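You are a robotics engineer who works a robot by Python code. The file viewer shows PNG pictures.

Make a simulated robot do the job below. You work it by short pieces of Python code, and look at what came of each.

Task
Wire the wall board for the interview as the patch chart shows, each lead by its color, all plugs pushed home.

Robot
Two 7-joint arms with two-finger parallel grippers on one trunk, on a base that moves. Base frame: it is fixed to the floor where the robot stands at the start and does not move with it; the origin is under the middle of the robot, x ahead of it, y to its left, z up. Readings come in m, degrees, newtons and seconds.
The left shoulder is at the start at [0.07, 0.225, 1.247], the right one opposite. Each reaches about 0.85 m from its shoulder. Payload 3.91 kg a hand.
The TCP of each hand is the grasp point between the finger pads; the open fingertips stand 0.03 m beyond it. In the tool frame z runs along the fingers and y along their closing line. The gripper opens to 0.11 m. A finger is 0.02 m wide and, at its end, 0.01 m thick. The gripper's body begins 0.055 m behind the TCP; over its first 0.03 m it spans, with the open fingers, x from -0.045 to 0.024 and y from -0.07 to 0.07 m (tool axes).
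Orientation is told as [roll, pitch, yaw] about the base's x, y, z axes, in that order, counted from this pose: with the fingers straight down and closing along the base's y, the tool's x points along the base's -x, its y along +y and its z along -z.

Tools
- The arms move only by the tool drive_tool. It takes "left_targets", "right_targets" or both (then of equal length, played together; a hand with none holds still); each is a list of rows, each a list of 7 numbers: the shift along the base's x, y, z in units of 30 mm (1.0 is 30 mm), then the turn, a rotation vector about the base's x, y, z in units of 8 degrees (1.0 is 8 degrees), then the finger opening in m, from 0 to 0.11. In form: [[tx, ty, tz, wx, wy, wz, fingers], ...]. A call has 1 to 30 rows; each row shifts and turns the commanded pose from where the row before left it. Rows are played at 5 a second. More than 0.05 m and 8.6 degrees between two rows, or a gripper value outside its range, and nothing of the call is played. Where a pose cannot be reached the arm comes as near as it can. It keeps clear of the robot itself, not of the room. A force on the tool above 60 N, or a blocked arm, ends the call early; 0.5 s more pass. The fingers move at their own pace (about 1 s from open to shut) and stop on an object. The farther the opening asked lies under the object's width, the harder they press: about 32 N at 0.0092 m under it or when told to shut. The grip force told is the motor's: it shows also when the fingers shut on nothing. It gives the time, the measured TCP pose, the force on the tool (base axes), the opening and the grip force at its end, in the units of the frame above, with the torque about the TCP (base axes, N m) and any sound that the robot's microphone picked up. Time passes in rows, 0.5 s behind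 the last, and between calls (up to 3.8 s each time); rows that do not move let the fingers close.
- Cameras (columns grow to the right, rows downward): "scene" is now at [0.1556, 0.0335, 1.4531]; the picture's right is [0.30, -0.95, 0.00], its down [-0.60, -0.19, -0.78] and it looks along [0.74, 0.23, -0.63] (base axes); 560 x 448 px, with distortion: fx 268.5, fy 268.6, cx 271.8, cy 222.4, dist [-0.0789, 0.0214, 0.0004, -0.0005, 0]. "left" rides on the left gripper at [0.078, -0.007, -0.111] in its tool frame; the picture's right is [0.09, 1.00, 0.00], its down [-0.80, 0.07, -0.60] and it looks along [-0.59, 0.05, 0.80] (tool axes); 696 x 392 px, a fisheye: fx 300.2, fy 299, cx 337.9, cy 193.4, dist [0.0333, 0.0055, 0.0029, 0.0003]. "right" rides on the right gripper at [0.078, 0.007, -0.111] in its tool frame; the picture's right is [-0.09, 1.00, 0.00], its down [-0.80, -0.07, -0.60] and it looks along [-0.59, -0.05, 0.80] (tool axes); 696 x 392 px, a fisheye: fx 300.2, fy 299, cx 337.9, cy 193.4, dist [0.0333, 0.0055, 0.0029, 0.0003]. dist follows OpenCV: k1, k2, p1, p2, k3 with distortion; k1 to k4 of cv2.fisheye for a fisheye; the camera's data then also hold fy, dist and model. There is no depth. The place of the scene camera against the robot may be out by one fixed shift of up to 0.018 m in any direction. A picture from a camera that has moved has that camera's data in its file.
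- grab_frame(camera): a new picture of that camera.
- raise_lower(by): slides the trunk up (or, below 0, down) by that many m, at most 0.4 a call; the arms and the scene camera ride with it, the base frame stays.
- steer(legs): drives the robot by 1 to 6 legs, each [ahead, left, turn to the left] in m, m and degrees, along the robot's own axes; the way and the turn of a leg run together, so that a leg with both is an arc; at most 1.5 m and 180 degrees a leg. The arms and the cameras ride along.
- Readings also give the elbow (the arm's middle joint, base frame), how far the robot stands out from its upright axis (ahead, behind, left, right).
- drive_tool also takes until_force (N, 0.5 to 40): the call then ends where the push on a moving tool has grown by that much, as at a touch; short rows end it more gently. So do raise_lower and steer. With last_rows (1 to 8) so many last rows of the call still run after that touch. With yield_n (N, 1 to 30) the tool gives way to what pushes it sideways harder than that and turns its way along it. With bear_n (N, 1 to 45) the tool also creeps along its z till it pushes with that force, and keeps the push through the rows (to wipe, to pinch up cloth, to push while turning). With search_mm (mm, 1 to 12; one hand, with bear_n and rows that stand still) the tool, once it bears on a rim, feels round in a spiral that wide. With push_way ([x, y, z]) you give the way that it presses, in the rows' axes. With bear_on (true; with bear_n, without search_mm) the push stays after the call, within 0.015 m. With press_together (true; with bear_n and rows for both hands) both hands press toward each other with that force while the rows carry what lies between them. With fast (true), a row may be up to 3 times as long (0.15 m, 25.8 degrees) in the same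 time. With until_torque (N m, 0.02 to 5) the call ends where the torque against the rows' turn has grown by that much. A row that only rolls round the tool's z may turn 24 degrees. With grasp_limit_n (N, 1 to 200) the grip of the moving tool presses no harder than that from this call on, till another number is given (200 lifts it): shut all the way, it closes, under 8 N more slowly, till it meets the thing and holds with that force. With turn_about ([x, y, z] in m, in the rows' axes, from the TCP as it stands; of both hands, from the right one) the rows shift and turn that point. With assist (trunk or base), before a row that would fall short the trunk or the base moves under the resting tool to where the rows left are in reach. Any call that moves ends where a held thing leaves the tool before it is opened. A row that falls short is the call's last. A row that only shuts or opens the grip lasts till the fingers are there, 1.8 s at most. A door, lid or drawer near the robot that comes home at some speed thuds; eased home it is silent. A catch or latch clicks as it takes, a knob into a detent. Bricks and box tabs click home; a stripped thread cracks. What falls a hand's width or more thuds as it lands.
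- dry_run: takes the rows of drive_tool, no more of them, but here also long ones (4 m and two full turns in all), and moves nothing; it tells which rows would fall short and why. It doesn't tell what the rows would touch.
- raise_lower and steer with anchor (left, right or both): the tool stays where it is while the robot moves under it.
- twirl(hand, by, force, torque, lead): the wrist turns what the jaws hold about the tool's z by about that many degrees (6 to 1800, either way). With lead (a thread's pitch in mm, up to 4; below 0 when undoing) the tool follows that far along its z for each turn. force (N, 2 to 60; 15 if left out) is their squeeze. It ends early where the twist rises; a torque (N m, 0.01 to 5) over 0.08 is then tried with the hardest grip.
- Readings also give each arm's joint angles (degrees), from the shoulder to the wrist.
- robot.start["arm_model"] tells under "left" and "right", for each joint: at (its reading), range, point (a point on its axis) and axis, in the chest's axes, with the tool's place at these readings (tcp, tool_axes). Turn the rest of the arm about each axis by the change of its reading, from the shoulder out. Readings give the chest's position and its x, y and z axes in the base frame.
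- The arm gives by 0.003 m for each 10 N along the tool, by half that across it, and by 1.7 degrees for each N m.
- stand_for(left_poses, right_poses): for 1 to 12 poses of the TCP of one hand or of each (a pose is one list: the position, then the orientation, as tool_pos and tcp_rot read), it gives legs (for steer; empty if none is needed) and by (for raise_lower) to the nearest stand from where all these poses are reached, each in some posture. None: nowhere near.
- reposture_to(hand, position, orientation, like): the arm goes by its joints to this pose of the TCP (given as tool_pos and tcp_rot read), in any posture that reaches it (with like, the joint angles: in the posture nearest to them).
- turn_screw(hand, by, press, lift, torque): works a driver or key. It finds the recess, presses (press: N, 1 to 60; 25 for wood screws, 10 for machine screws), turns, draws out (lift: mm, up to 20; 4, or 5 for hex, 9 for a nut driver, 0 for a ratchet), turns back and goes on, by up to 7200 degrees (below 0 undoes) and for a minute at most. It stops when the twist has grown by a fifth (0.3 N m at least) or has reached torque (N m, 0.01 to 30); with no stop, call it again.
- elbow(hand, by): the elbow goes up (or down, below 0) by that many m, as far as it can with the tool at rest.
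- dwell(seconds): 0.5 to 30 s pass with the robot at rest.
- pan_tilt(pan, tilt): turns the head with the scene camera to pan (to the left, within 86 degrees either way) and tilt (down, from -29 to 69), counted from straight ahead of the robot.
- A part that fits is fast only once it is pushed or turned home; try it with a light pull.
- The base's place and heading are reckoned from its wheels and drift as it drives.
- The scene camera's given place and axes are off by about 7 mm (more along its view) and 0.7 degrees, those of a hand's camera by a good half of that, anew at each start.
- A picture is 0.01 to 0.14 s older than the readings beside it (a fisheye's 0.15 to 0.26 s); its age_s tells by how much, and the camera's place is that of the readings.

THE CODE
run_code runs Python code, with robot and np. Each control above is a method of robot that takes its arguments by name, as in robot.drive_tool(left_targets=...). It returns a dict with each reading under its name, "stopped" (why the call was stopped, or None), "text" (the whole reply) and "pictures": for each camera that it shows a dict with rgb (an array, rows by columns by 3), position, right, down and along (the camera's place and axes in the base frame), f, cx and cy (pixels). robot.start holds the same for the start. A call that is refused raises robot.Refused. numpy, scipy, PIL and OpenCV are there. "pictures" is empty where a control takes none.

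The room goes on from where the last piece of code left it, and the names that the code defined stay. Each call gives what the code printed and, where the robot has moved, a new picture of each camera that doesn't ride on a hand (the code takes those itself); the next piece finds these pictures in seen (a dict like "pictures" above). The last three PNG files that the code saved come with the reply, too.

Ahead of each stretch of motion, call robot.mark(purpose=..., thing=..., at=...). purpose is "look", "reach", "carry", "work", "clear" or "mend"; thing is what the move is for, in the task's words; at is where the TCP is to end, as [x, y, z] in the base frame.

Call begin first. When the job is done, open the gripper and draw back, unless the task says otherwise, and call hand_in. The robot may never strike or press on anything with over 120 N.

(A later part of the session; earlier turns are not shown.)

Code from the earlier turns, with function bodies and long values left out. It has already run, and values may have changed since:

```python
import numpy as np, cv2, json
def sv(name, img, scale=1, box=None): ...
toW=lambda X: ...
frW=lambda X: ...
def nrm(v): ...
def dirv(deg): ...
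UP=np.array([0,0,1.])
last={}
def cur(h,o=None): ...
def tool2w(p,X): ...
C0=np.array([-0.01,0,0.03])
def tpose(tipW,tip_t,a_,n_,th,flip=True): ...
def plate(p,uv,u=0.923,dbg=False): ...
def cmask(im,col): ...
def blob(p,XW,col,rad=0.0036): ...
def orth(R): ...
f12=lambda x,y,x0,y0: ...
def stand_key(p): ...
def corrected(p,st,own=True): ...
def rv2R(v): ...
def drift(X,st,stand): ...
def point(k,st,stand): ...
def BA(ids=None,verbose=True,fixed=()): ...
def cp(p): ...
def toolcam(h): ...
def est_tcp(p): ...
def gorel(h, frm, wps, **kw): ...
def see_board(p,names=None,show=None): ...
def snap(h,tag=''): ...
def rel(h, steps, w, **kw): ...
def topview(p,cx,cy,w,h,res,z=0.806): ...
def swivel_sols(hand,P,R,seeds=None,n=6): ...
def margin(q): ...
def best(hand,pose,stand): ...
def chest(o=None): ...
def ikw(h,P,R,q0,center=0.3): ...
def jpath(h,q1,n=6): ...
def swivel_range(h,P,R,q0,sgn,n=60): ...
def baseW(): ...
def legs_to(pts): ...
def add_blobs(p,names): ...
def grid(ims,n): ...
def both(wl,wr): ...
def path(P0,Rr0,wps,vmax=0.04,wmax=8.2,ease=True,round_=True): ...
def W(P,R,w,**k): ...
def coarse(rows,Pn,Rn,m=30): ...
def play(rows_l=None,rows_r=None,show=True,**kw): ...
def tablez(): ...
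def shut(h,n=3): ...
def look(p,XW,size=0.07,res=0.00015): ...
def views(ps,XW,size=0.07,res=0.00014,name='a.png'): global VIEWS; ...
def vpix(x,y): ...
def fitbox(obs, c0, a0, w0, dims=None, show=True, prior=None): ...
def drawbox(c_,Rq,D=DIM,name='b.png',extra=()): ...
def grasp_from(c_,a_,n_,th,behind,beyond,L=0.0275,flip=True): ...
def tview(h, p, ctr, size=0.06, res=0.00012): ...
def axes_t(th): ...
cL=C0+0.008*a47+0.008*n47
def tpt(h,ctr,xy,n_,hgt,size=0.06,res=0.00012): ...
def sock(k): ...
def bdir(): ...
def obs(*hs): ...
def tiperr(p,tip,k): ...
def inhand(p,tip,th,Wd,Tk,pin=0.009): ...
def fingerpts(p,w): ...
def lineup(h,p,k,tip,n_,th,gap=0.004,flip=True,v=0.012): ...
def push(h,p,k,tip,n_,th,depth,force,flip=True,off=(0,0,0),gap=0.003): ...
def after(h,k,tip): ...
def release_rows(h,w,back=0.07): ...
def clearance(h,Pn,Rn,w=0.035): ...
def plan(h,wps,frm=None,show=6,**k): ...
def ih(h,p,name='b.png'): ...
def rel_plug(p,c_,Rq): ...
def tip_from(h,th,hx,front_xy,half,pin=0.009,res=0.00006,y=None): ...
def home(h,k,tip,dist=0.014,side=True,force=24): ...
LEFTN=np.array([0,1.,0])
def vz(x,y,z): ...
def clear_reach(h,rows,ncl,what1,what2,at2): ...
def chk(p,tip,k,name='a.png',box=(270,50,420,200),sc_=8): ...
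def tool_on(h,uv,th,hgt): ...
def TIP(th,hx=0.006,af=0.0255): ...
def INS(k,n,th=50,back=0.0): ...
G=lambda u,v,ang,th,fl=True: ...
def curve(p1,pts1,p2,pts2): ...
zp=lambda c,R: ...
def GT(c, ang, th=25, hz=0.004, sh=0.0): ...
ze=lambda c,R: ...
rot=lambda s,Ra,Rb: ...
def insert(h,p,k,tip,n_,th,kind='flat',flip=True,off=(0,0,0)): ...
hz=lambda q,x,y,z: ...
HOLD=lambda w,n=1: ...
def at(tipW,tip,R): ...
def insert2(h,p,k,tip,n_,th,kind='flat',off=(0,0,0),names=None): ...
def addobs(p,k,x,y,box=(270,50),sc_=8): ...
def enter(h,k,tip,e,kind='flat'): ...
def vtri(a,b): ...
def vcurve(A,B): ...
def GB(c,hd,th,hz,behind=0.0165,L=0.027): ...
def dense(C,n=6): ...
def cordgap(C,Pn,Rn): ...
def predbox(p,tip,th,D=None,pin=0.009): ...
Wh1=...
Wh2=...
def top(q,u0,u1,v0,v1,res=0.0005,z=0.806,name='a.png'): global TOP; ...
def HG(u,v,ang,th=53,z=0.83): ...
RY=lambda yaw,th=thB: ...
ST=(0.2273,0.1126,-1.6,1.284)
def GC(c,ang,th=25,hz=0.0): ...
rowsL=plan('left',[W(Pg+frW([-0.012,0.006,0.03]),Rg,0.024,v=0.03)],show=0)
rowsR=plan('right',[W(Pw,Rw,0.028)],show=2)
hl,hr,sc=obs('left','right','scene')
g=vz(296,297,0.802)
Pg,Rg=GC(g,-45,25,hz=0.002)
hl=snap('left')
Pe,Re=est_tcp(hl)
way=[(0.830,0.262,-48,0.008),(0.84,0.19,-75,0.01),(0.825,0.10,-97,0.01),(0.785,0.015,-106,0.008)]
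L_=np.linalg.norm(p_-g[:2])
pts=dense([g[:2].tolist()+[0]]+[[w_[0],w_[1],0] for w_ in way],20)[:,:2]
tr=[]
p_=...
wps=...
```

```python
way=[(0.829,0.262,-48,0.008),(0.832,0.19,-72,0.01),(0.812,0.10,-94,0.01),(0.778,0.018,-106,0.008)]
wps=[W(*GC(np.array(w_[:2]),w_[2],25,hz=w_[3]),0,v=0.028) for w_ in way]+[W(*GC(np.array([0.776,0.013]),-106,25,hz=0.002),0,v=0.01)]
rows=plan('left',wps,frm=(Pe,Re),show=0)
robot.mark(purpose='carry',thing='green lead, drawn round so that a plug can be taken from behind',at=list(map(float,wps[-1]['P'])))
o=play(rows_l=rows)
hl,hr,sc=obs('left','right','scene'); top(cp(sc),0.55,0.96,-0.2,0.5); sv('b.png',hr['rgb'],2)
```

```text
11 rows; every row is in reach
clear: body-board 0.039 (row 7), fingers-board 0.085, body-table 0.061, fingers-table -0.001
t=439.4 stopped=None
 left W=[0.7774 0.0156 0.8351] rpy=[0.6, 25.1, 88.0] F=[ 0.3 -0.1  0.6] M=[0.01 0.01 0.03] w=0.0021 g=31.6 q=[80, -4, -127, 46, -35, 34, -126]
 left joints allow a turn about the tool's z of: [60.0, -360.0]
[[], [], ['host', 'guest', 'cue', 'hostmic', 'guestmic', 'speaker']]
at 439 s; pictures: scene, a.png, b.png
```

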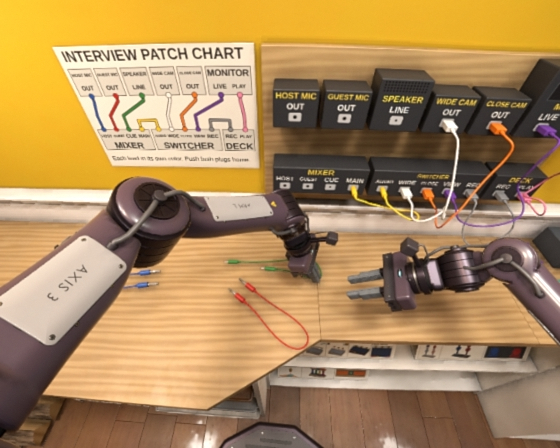

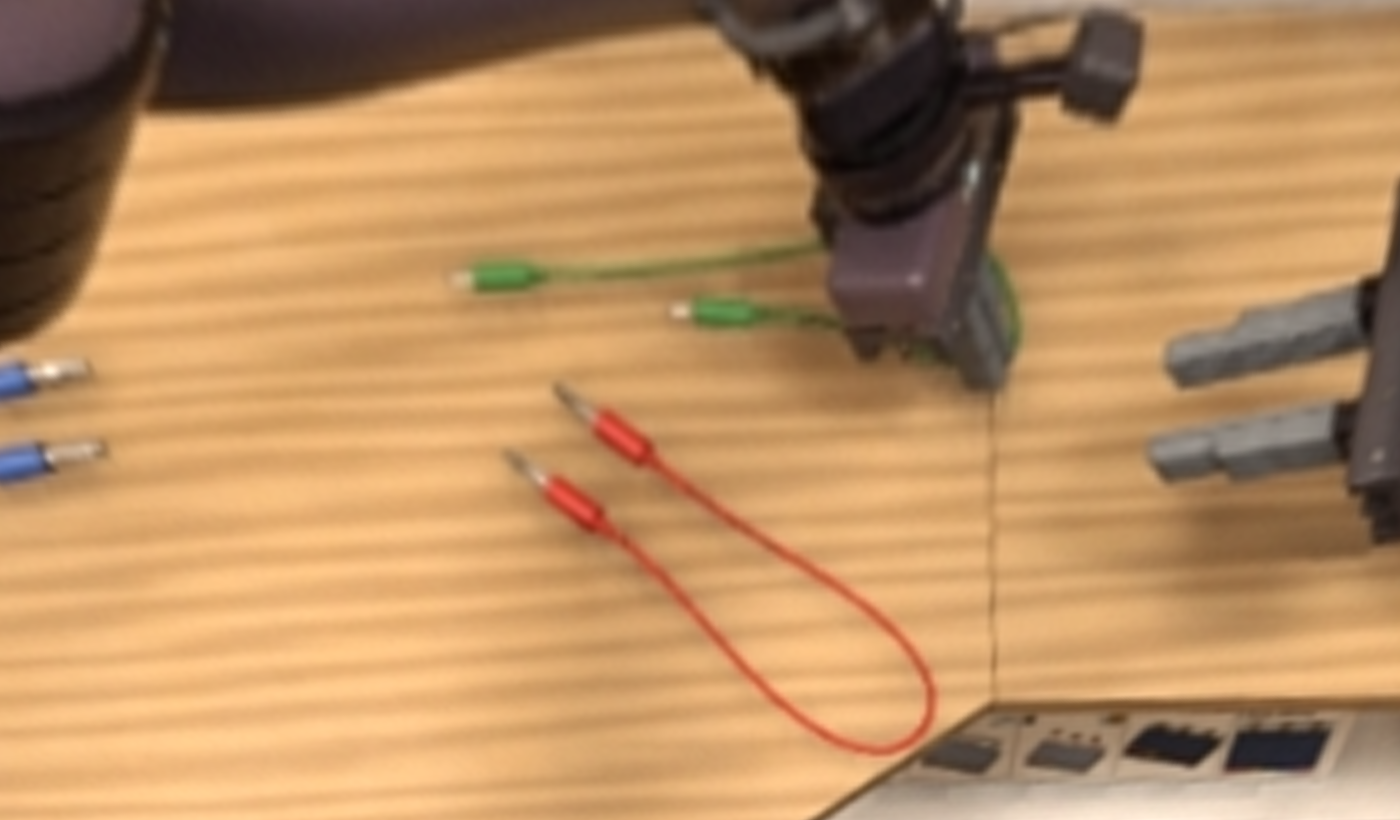

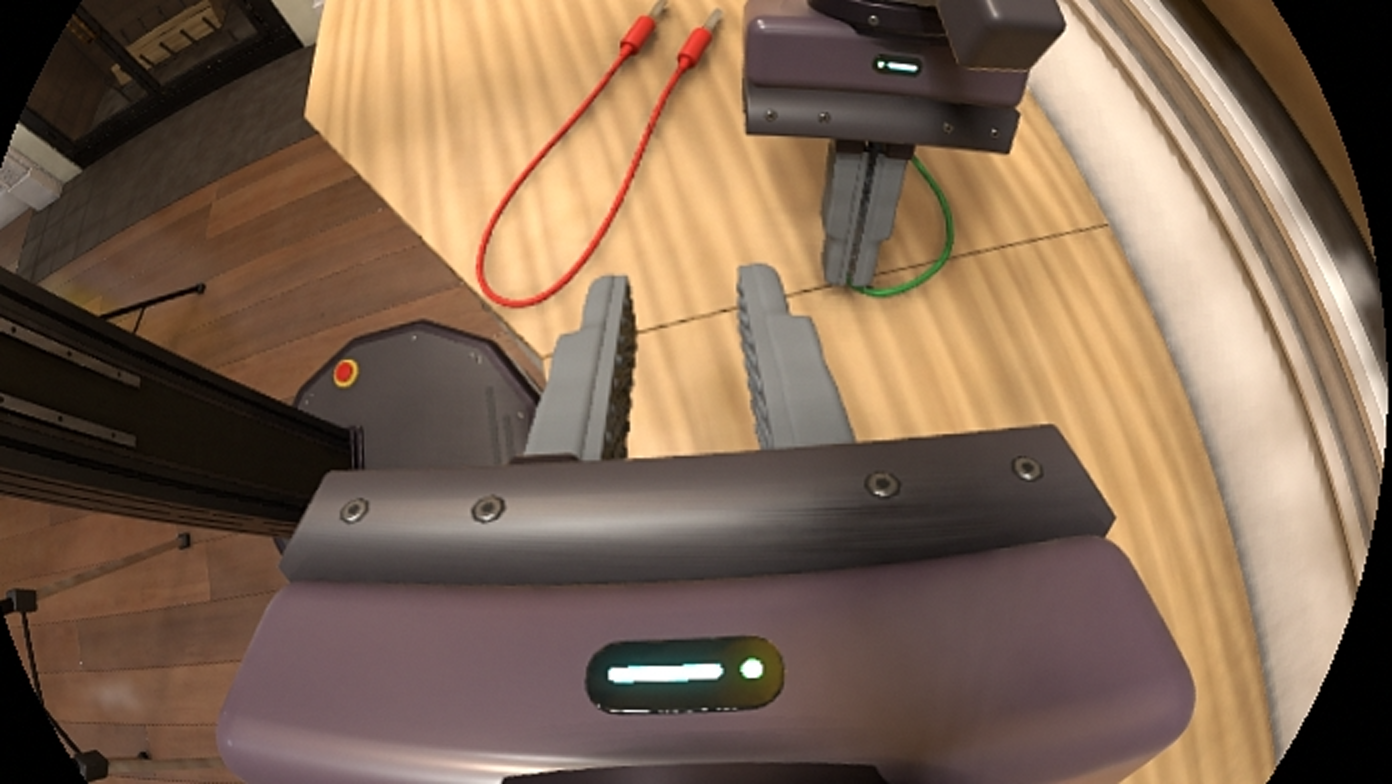

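```python
Pc,Rc=cur('left')
_,Rw=GT(np.array([0.75,0.2]),-70,48)
Pw=frW([0.72,0.27,0.93])
rows=plan('left',[W(Pc,Rc,0.022,n=2),W(Pc+frW([0,0.008,0.025]),Rc,0.022,v=0.015),W(Pw,Rw,0.03,v=0.04)],show=0)
robot.mark(purpose='clear',thing='green lead',at=list(map(float,Pw)))
o=play(rows_l=rows)
hl,hr,sc=obs('left','right','scene')
views([cp(hl),cp(sc),cp(hr)],[0.805,0.13,0.805],size=0.15,res=0.00025,name='a.png')
```

```text
11 rows; every row is in reach
clear: body-board 0.055 (row 3), fingers-board 0.140, body-table 0.066, fingers-table 0.003
t=442.7 stopped=None
 left W=[0.7209 0.2715 0.9294] rpy=[-0.5, 47.8, 123.2] F=[-0.4  0.1  0.2] M=[-0.04 -0.    0.  ] w=0.0302 g=0.0 q=[84, 67, -116, 104, -19, 16, -121]
 left joints allow a turn about the tool's z of: [60.0, -300.0]
[[], [], ['host', 'guest', 'cue', 'hostmic', 'guestmic', 'speaker']]
at 443 s; pictures: scene, a.png
```

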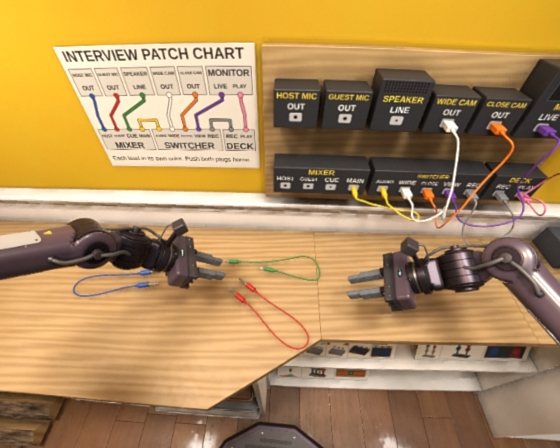

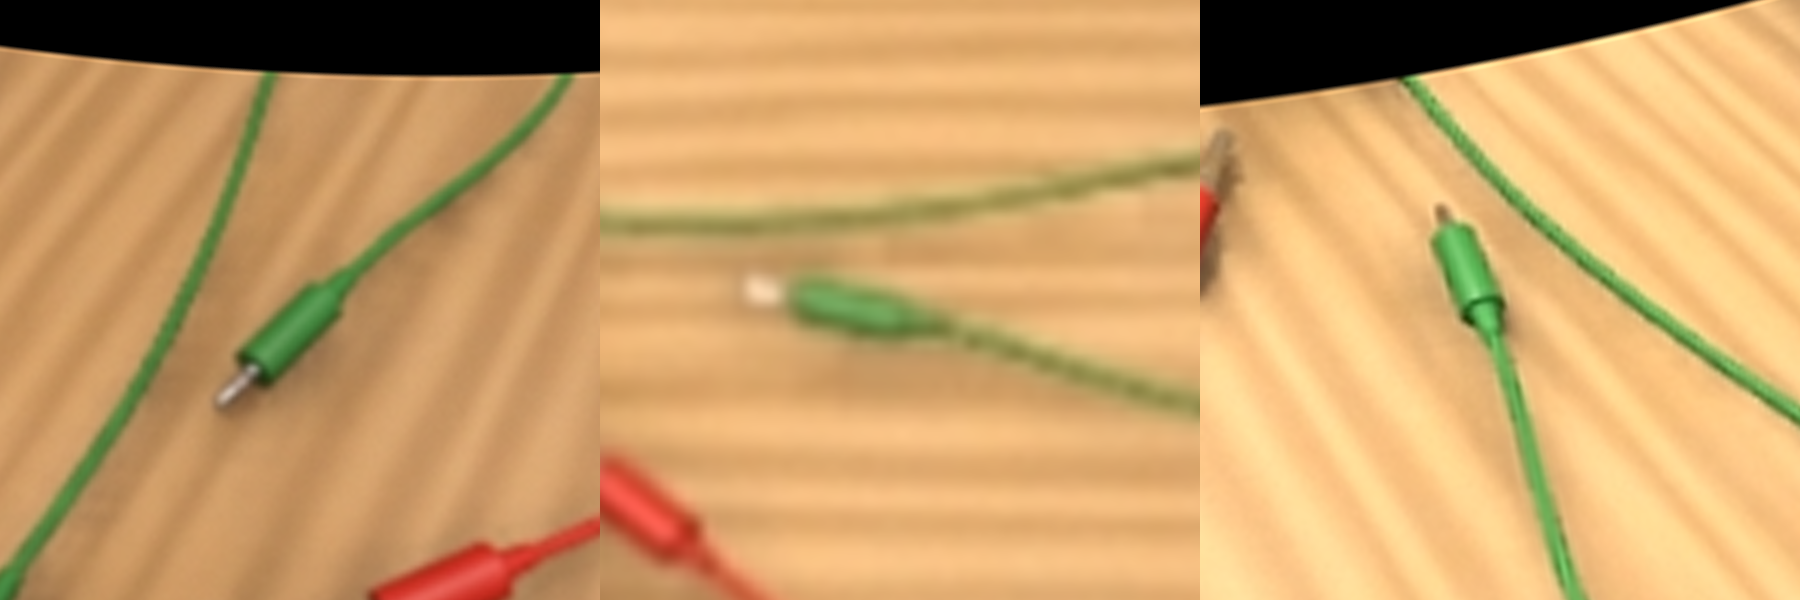

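```python
T,F_,Rr=vtri((220,403),(1441,208)),vtri((254,369),(1451,236)),vtri((328,298),(1484,312)); print(T,F_,Rr)
ax=nrm(Rr[0]-T[0])*-1; print(ax,np.degrees(np.arctan2(ax[1],ax[0])),np.degrees(np.arcsin(ax[2])))
Gc=vcurve([(360,268),(420,217),(490,163),(545,110)],[(1497,345),(1520,420),(1545,510),(1572,595)])
print(vz(180,320,0.802),vz(225,210,0.802),vz(262,100,0.802))
```

```text
(array([0.8067, 0.1666, 0.8061]), np.float64(0.1)) (array([0.804 , 0.1549, 0.8069]), np.float64(0.1)) (array([0.7988, 0.1269, 0.8061]), np.float64(0.2))
[0.1949 0.9808 0.0022] 78.76291608391972 0.12796061380398274
[322.  46.] [0.796 0.113 0.804] 0.0
[337.  33.] [0.79  0.09  0.804] 0.0
[354.  20.] [0.782 0.061 0.801] 0.0
[367.   8.] [0.775 0.042 0.81 ] 1.1
[0.8294 0.1477 0.802 ] [0.8379 0.1105 0.802 ] [0.8498 0.0687 0.802 ]
at 443 s; pictures: none, as the robot has not moved
```

```python
hdG=78.8; ax=dirv(hdG); cG=np.array([0.804,0.1549,0.806])-ax*0.014
Pg,Rg=GB(cG,hdG,55,0.0003,L=0.028)
pre=Pg+frW(-0.018*ax+np.array([0,0,0.022]))
wps=[W(pre+frW(-0.03*ax+[-0.02,0,0.025]),Rg,0.024),W(pre,Rg,0.024,v=0.02)]
rows=plan('right',wps,show=2)
robot.mark(purpose='reach',thing='first green plug',at=list(map(float,Pg)))
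o=play(rows_r=rows+HOLD(0.024))
hl,hr,sc=obs('left','right','scene')
views([cp(hl),cp(sc),cp(hr)],cG,size=0.09,res=0.00015,name='a.png')
```

```text
7 rows; every row is in reach
clear: body-board 0.090 (row 6), fingers-board 0.122, body-table 0.043, fingers-table 0.023
0 [  24   56  -35   99  -61   15 -150] 0.0 elb [ 0.37 -0.37  1.13]
2 [  39   49  -56   91  -50   14 -147] 0.0 elb [ 0.42 -0.34  1.13]
4 [  50   38  -73   78  -40   16 -143] 0.0 elb [ 0.48 -0.3   1.13]
6 [  56   29  -84   67  -32   21 -139] 0.0 elb [ 0.51 -0.26  1.14]
7 [  58   25  -89   62  -28   23 -137] 0.0 elb [ 0.52 -0.24  1.14]
t=445.2 stopped=None
 right W=[0.792  0.1024 0.8493] rpy=[0.2, 54.9, -87.5] F=[-0.6  0.2 -0.3] M=[ 0.    0.01 -0.01] w=0.0235 g=0.1 q=[45, 21, -58, 58, -50, 10, -159]
 right joints allow a turn about the tool's z of: [320.0, -80.0]
[[], [], ['host', 'guest', 'cue', 'hostmic', 'guestmic', 'speaker']]
at 445 s; pictures: scene, a.png
```

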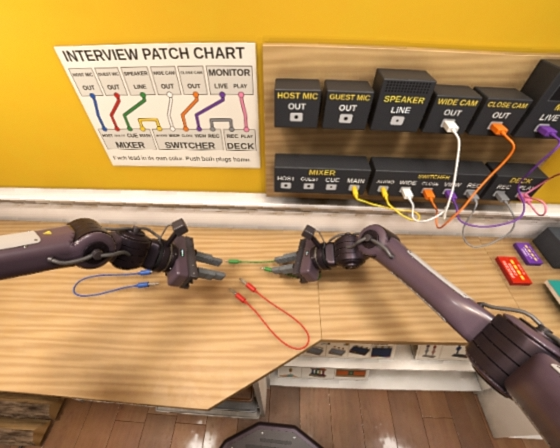

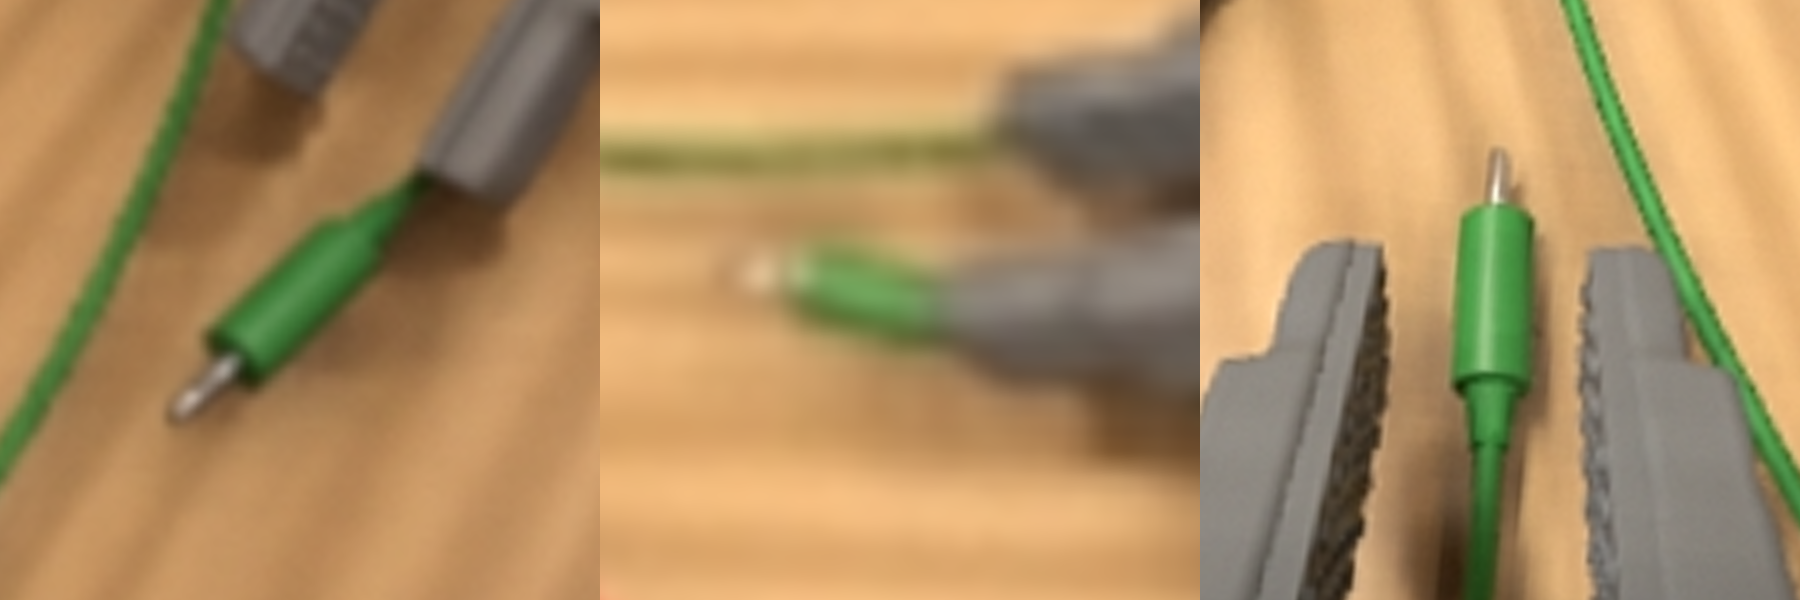

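```python
f1=vz(1497,218,0.8058); r1=vz(1492,388,0.8058); t1=vz(1499,150,0.8058); print(f1,r1,t1)
ax=nrm(t1-r1); hdG=np.degrees(np.arctan2(ax[1],ax[0])); cG=f1-ax*0.014; print(hdG,cG)
Pg,Rg=GB(cG,hdG,55,0.0005,L=0.028); Pe,Re=est_tcp(hr)
o=play(rows_r=path(Pe,Re,[W(Pg+frW(-0.004*ax+np.array([0,0,0.009])),Rg,0.022,v=0.012),W(Pg,Rg,0.022,v=0.005)])[0]+HOLD(0.022))
hr=snap('right'); Pe,Re=est_tcp(hr); dz=toW(Pe+Re@C0)[2]-tablez(); print('C0 z',dz)
dz=0 if last['right_contact_force'][2]>1.5 else float(np.clip(-dz,-0.0015,0))
o=play(rows_r=[[0,0,dz/0.03,0,0,0,0.0]]+HOLD(0.0,3))
hl,hr,sc=obs('left','right','scene')
views([cp(hl),cp(sc),cp(hr)],cG,size=0.09,res=0.00015,name='a.png'); ih('right',hr); Pe,Re=est_tcp(hr); print('C0 z',toW(Pe+Re@C0)[2]-tablez())
```

```text
[0.8033 0.1554 0.8058] [0.7978 0.1272 0.8058] [0.8057 0.1678 0.8058]
78.95642125863627 [0.8006 0.1416 0.8058]
t=446.7 stopped=None
 right W=[0.796  0.1207 0.8257] rpy=[0.0, 54.8, -87.7] F=[0.2 0.1 0.7] M=[0.02 0.03 0.04] w=0.0214 g=0.1 q=[48, 17, -68, 52, -44, 16, -156]
 right joints allow a turn about the tool's z of: [320.0, -80.0]
C0 z 0.0003982065956621428
t=448.1 stopped=None
 right W=[0.7979 0.119  0.826 ] rpy=[-0.3, 55.3, -88.0] F=[-1.  -0.7 -0.3] M=[-0.03 -0.   -0.01] w=0.0104 g=32.2 q=[48, 17, -68, 51, -44, 17, -156]
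 right joints allow a turn about the tool's z of: [320.0, -80.0]
[[], [], ['host', 'guest', 'cue', 'hostmic', 'guestmic', 'speaker']]
C0 z 7.481589815505618e-05
at 448 s; pictures: scene, a.png, b.png
```

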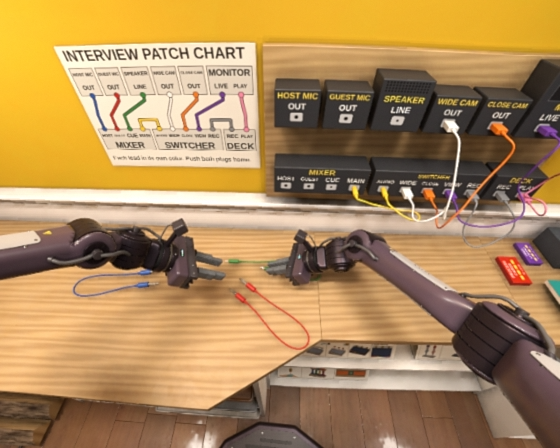

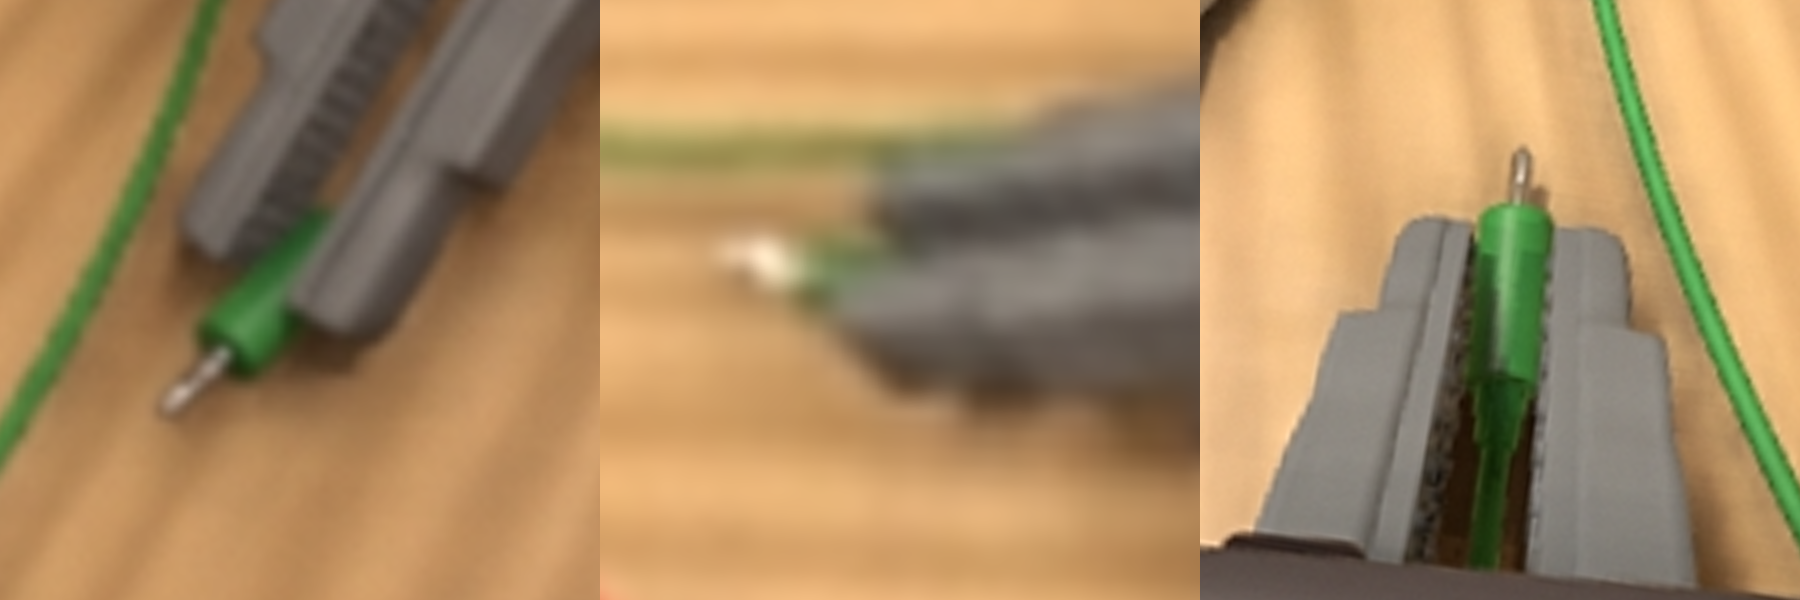

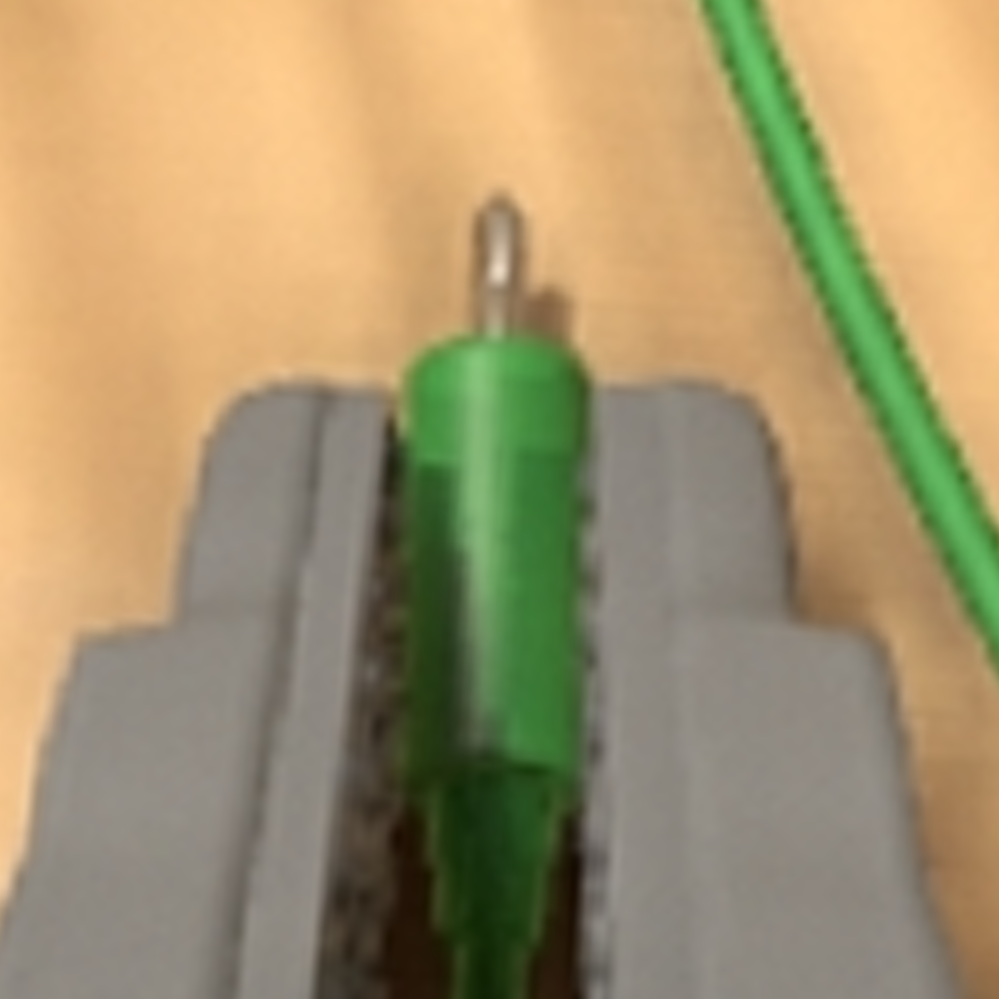

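```python
thG=55.0; a_,n_=axes_t(thG)
for pr in (((163,409),(1523,148)),((224,352),(1516,215))):
    X,e=vtri(*pr); x=Re.T@(frW(X)-Pe)-C0; print(X,e,x@a_,x@n_,x[1])
tipG=tpt('right',cL,(499,197),n_,0.005,0.06,0.00006); print(tipG,(tipG-C0)@a_)
k='speaker'; aW=bdir()
for roll in (0,-15,-30):
    nG=np.cos(np.radians(roll))*UP+np.sin(np.radians(roll))*LEFTN
    P2,R1=tpose(sock(k)+0.014*aW,tipG,aW,nG,thG); print(roll,best('right',(P2,R1),ST),cordgap(Wh1,[P2],[R1])); clearance('right',[P2],[R1])
```

```text
[0.808  0.1683 0.806 ] 1.0 0.031171381810010758 0.005340736784927267 0.0003289316823576097
[0.8052 0.1557 0.8065] 0.7 0.018268949510407067 0.00587158754260944 1.838320853809088e-05
[ 0.0119 -0.0004  0.0526] 0.031127126893070407
0 (23, [44, 2, -14, 102, 60, -91, 133]) [0.073]
clear: body-board 0.061 (row 0), fingers-board 0.007, body-table 0.430, fingers-table 0.410
-15 (25, [90, 57, -71, 102, -59, -24, -49]) [0.058]
clear: body-board 0.061 (row 0), fingers-board 0.007, body-table 0.423, fingers-table 0.402
-30 (34, [85, 62, -68, 102, -49, -15, -44]) [0.041]
clear: body-board 0.061 (row 0), fingers-board 0.007, body-table 0.407, fingers-table 0.396
at 448 s; pictures: none, as the robot has not moved
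```

```python
nG=np.cos(np.radians(-22))*UP+np.sin(np.radians(-22))*LEFTN
P1,R1=tpose(sock(k)-0.018*aW,tipG,aW,nG,thG)
wps=[W(*at([0.80,0.15,0.85],tipG,RY(72,55)),0,v=0.025),W(*at([0.79,0.03,1.02],tipG,rot(0.55,Re,R1)),0),W(*at([0.81,-0.095,1.18],tipG,R1),0),W(*at(sock(k)-0.05*aW,tipG,R1),0,v=0.03),W(P1,R1,0,v=0.014)]
rows=plan('right',wps,frm=(Pe,Re),show=3); _,Pn,Rn=path(Pe,Re,wps); print(cordgap(Wh1,Pn,Rn),cordgap(Wh2,Pn,Rn))
```

```text
17 rows; every row is in reach
clear: body-board 0.089 (row 3), fingers-board 0.039, body-table 0.020, fingers-table 0.000
0 [  52   18  -77   52  -37   21 -149] 0.0 elb [ 0.52 -0.2   1.11]
3 [  53   37  -79   83  -26    7 -127] 0.0 elb [ 0.48 -0.29  1.14]
6 [  49   55  -70  109  -23   -9 -105] 0.0 elb [ 0.43 -0.36  1.17]
9 [ 49  67 -58 124 -30 -22 -78] 0.0 elb [ 0.39 -0.39  1.21]
12 [ 63  69 -49 128 -57 -29 -42] 0.0 elb [ 0.4  -0.4   1.24]
15 [ 76  64 -53 115 -63 -24 -42] 0.0 elb [ 0.43 -0.39  1.26]
17 [ 80  61 -58 109 -60 -23 -45] 0.0 elb [ 0.44 -0.38  1.27]
[0.18  0.165 0.155 0.144 0.144 0.156 0.163 0.146 0.135 0.128 0.12  0.119 0.127 0.109 0.089 0.076 0.073 0.07 ] [0.128 0.118 0.114 0.116 0.126 0.137 0.123 0.121 0.12  0.12  0.126 0.142 0.152 0.159 0.169 0.176 0.174 0.173]
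at 448 s; pictures: scene
```

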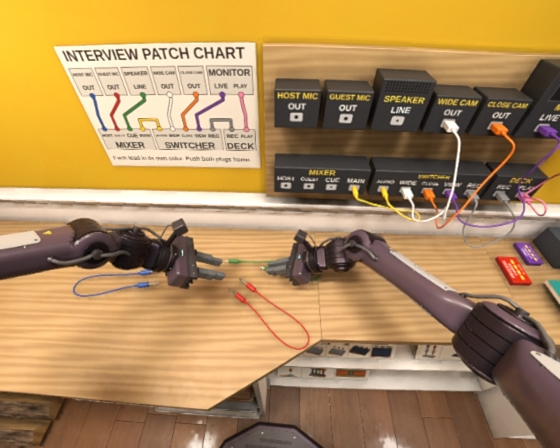

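```python
robot.mark(purpose='carry',thing='first green plug to SPEAKER LINE',at=list(map(float,P1)))
o=play(rows_r=rows+HOLD(0.0))
hr,hl,sc=obs('right','left','scene'); print(tiperr(hr,tipG,k)); chk(hr,tipG,k)
Pe,Re=est_tcp(hr); views([cp(hr),cp(sc)],toW(Pe+Re@tipG)-0.015*aW,size=0.08,name='b.png')
```

```text
t=452.1 stopped=None
 right W=[ 0.8369 -0.1227  1.2331] rpy=[-34.8, 49.6, 166.3] F=[-0.3  0.5 -0.1] M=[-0.02  0.   -0.03] w=0.0104 g=32.5 q=[64, 54, -35, 109, -70, -30, -50]
 right joints allow a turn about the tool's z of: [230.0, -130.0]
[['hostmic', 'guestmic', 'speaker'], [], ['host', 'guest', 'cue', 'hostmic', 'guestmic']]
[-0.0186  0.0009 -0.0003]
at 453 s; pictures: scene, a.png, b.png
```

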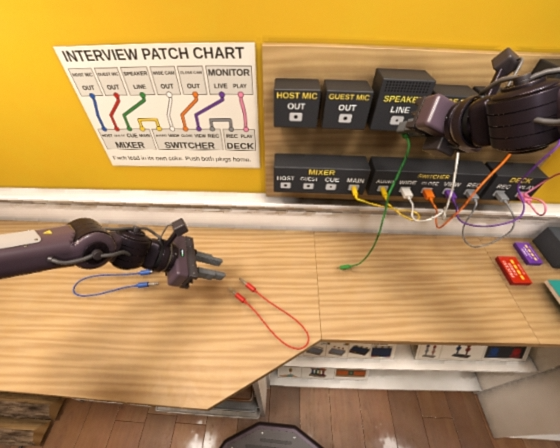

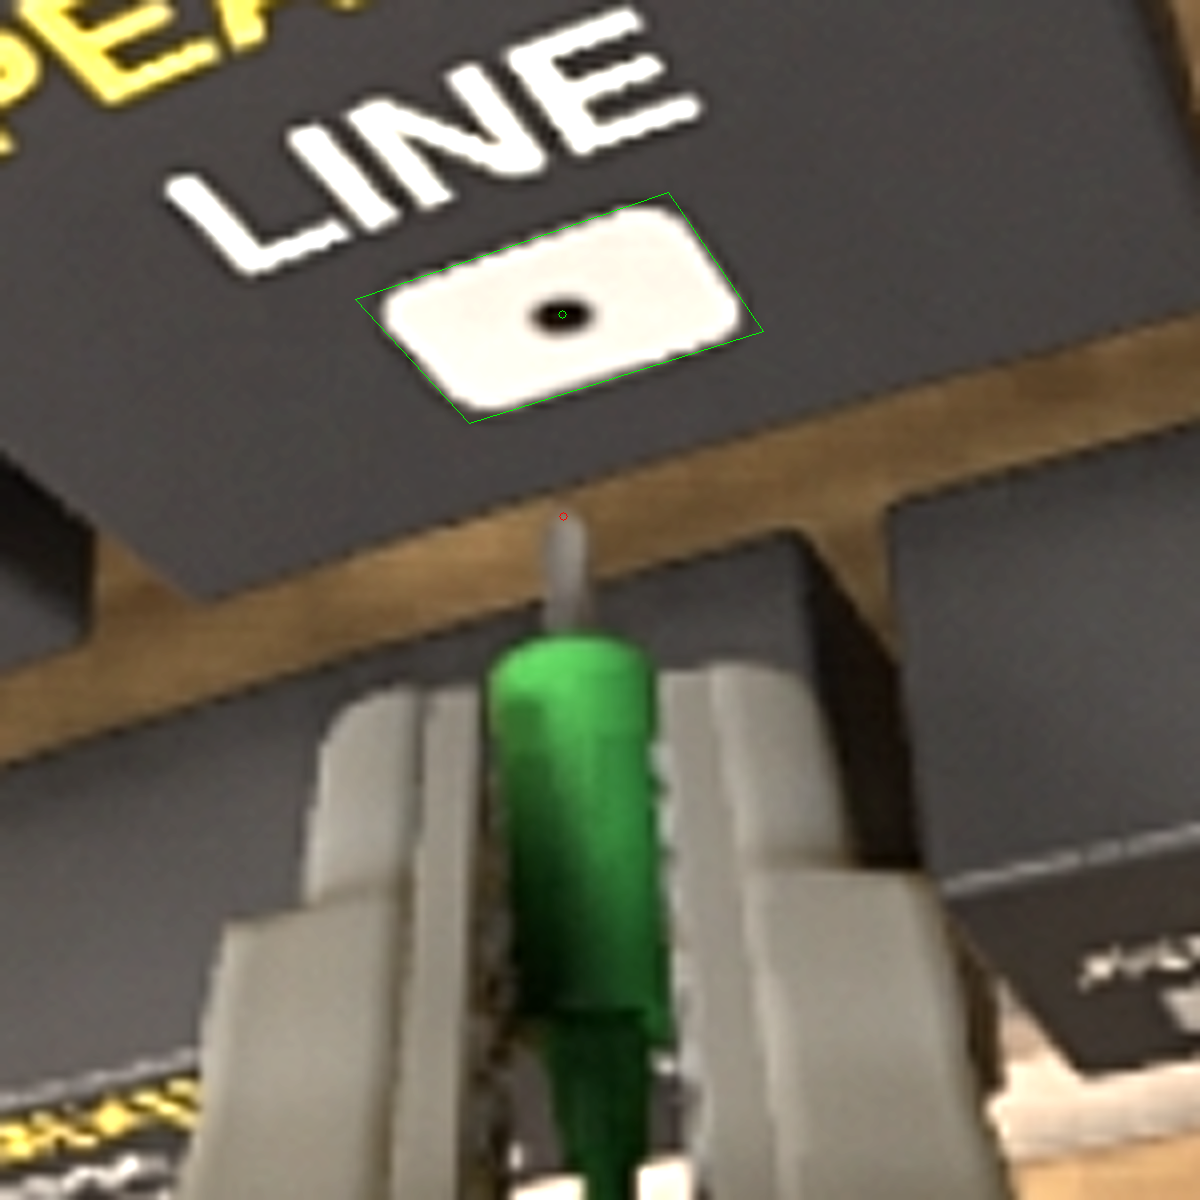

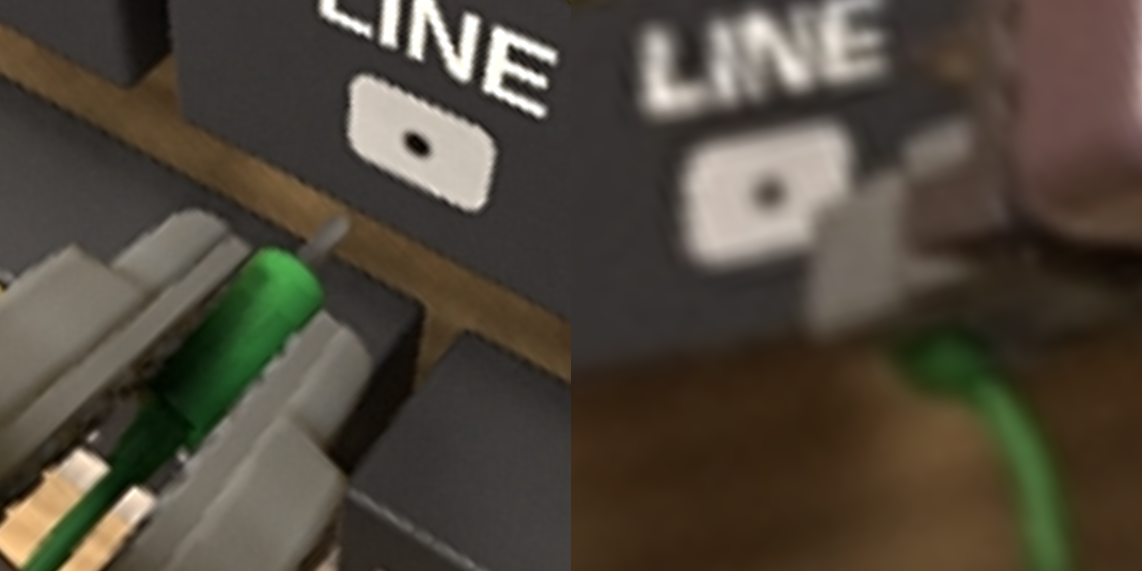

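```python
hr=insert2('right',hr,k,tipG,nG,thG,kind='mini')
```

```text
lined up [-0.0053 -0.001  -0.    ]
t=456.5 stopped=stopped in row 11 (right hand): the force on the tool changed by as much as was asked; the commanded pose now lies on the row's line, as far along as the tool got
 right W=[ 0.8626 -0.1228  1.234 ] rpy=[-35.0, 48.9, 165.6] F=[-1.7 -1.4  0.7] M=[-0.   -0.06 -0.01] w=0.0104 g=32.1 q=[66, 50, -37, 102, -69, -30, -54]
 right joints allow a turn about the tool's z of: [240.0, -120.0] | stopped in row 11 (right hand): the force on the tool changed by as much as was asked; the commanded pose now lies on the row's line, as far along as the tool got
['guestmic']
tip err [0.0078 0.     0.0001]
t=458.3 stopped=None
 right W=[ 0.8704 -0.1234  1.235 ] rpy=[-34.9, 49.0, 166.1] F=[-16.3  -0.   -0.2] M=[-0.    0.26  0.1 ] w=0.0104 g=31.8 q=[66, 49, -38, 100, -68, -30, -56]
 right joints allow a turn about the tool's z of: [240.0, -120.0] | heard: snap
t=459.2 stopped=None
 right W=[ 0.8702 -0.1231  1.2345] rpy=[-35.4, 49.5, 165.3] F=[1.9 0.1 0. ] M=[-0.02 -0.03  0.  ] w=0.0104 g=32.2 q=[66, 50, -37, 102, -68, -31, -55]
 right joints allow a turn about the tool's z of: [240.0, -120.0]
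['guestmic']
tip err [ 0.0137 -0.0001  0.0005]
at 459 s; pictures: scene, b.png, a.png
```

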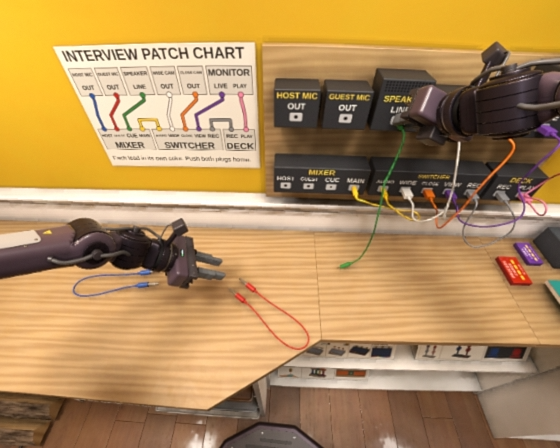

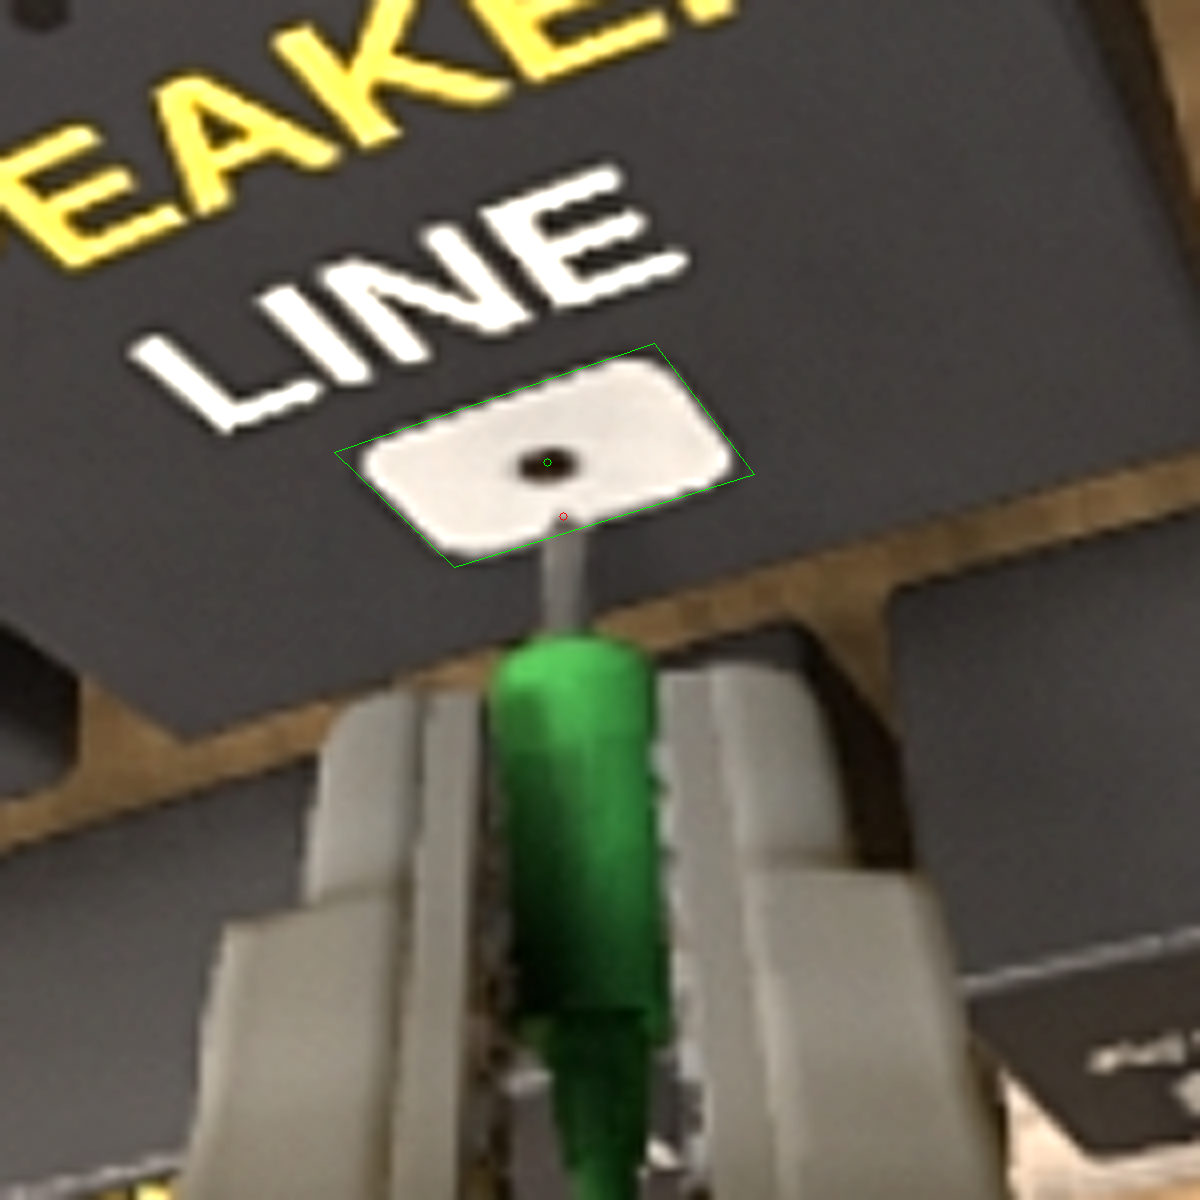

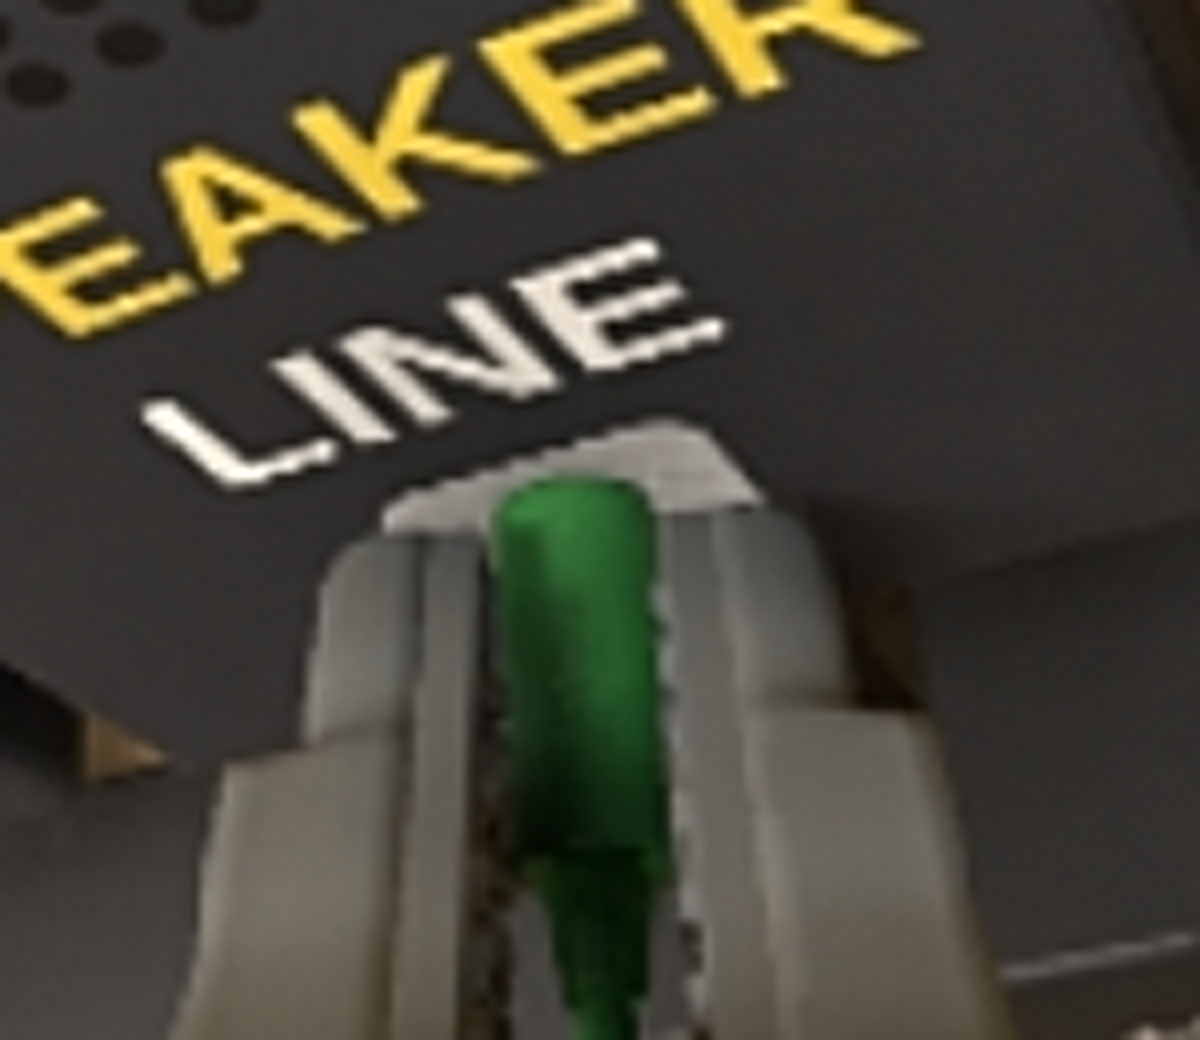

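```python
hl,hr,sc=obs('left','right','scene')
views([cp(hl),cp(sc),cp(hr)],[0.8,-0.07,0.84],size=0.18,res=0.0003,name='a.png'); sv('b.png',hr['rgb'],2)
```

```text
[[], ['guestmic'], ['host', 'guest', 'cue', 'hostmic', 'guestmic']]
at 459 s; pictures: a.png, b.png
```

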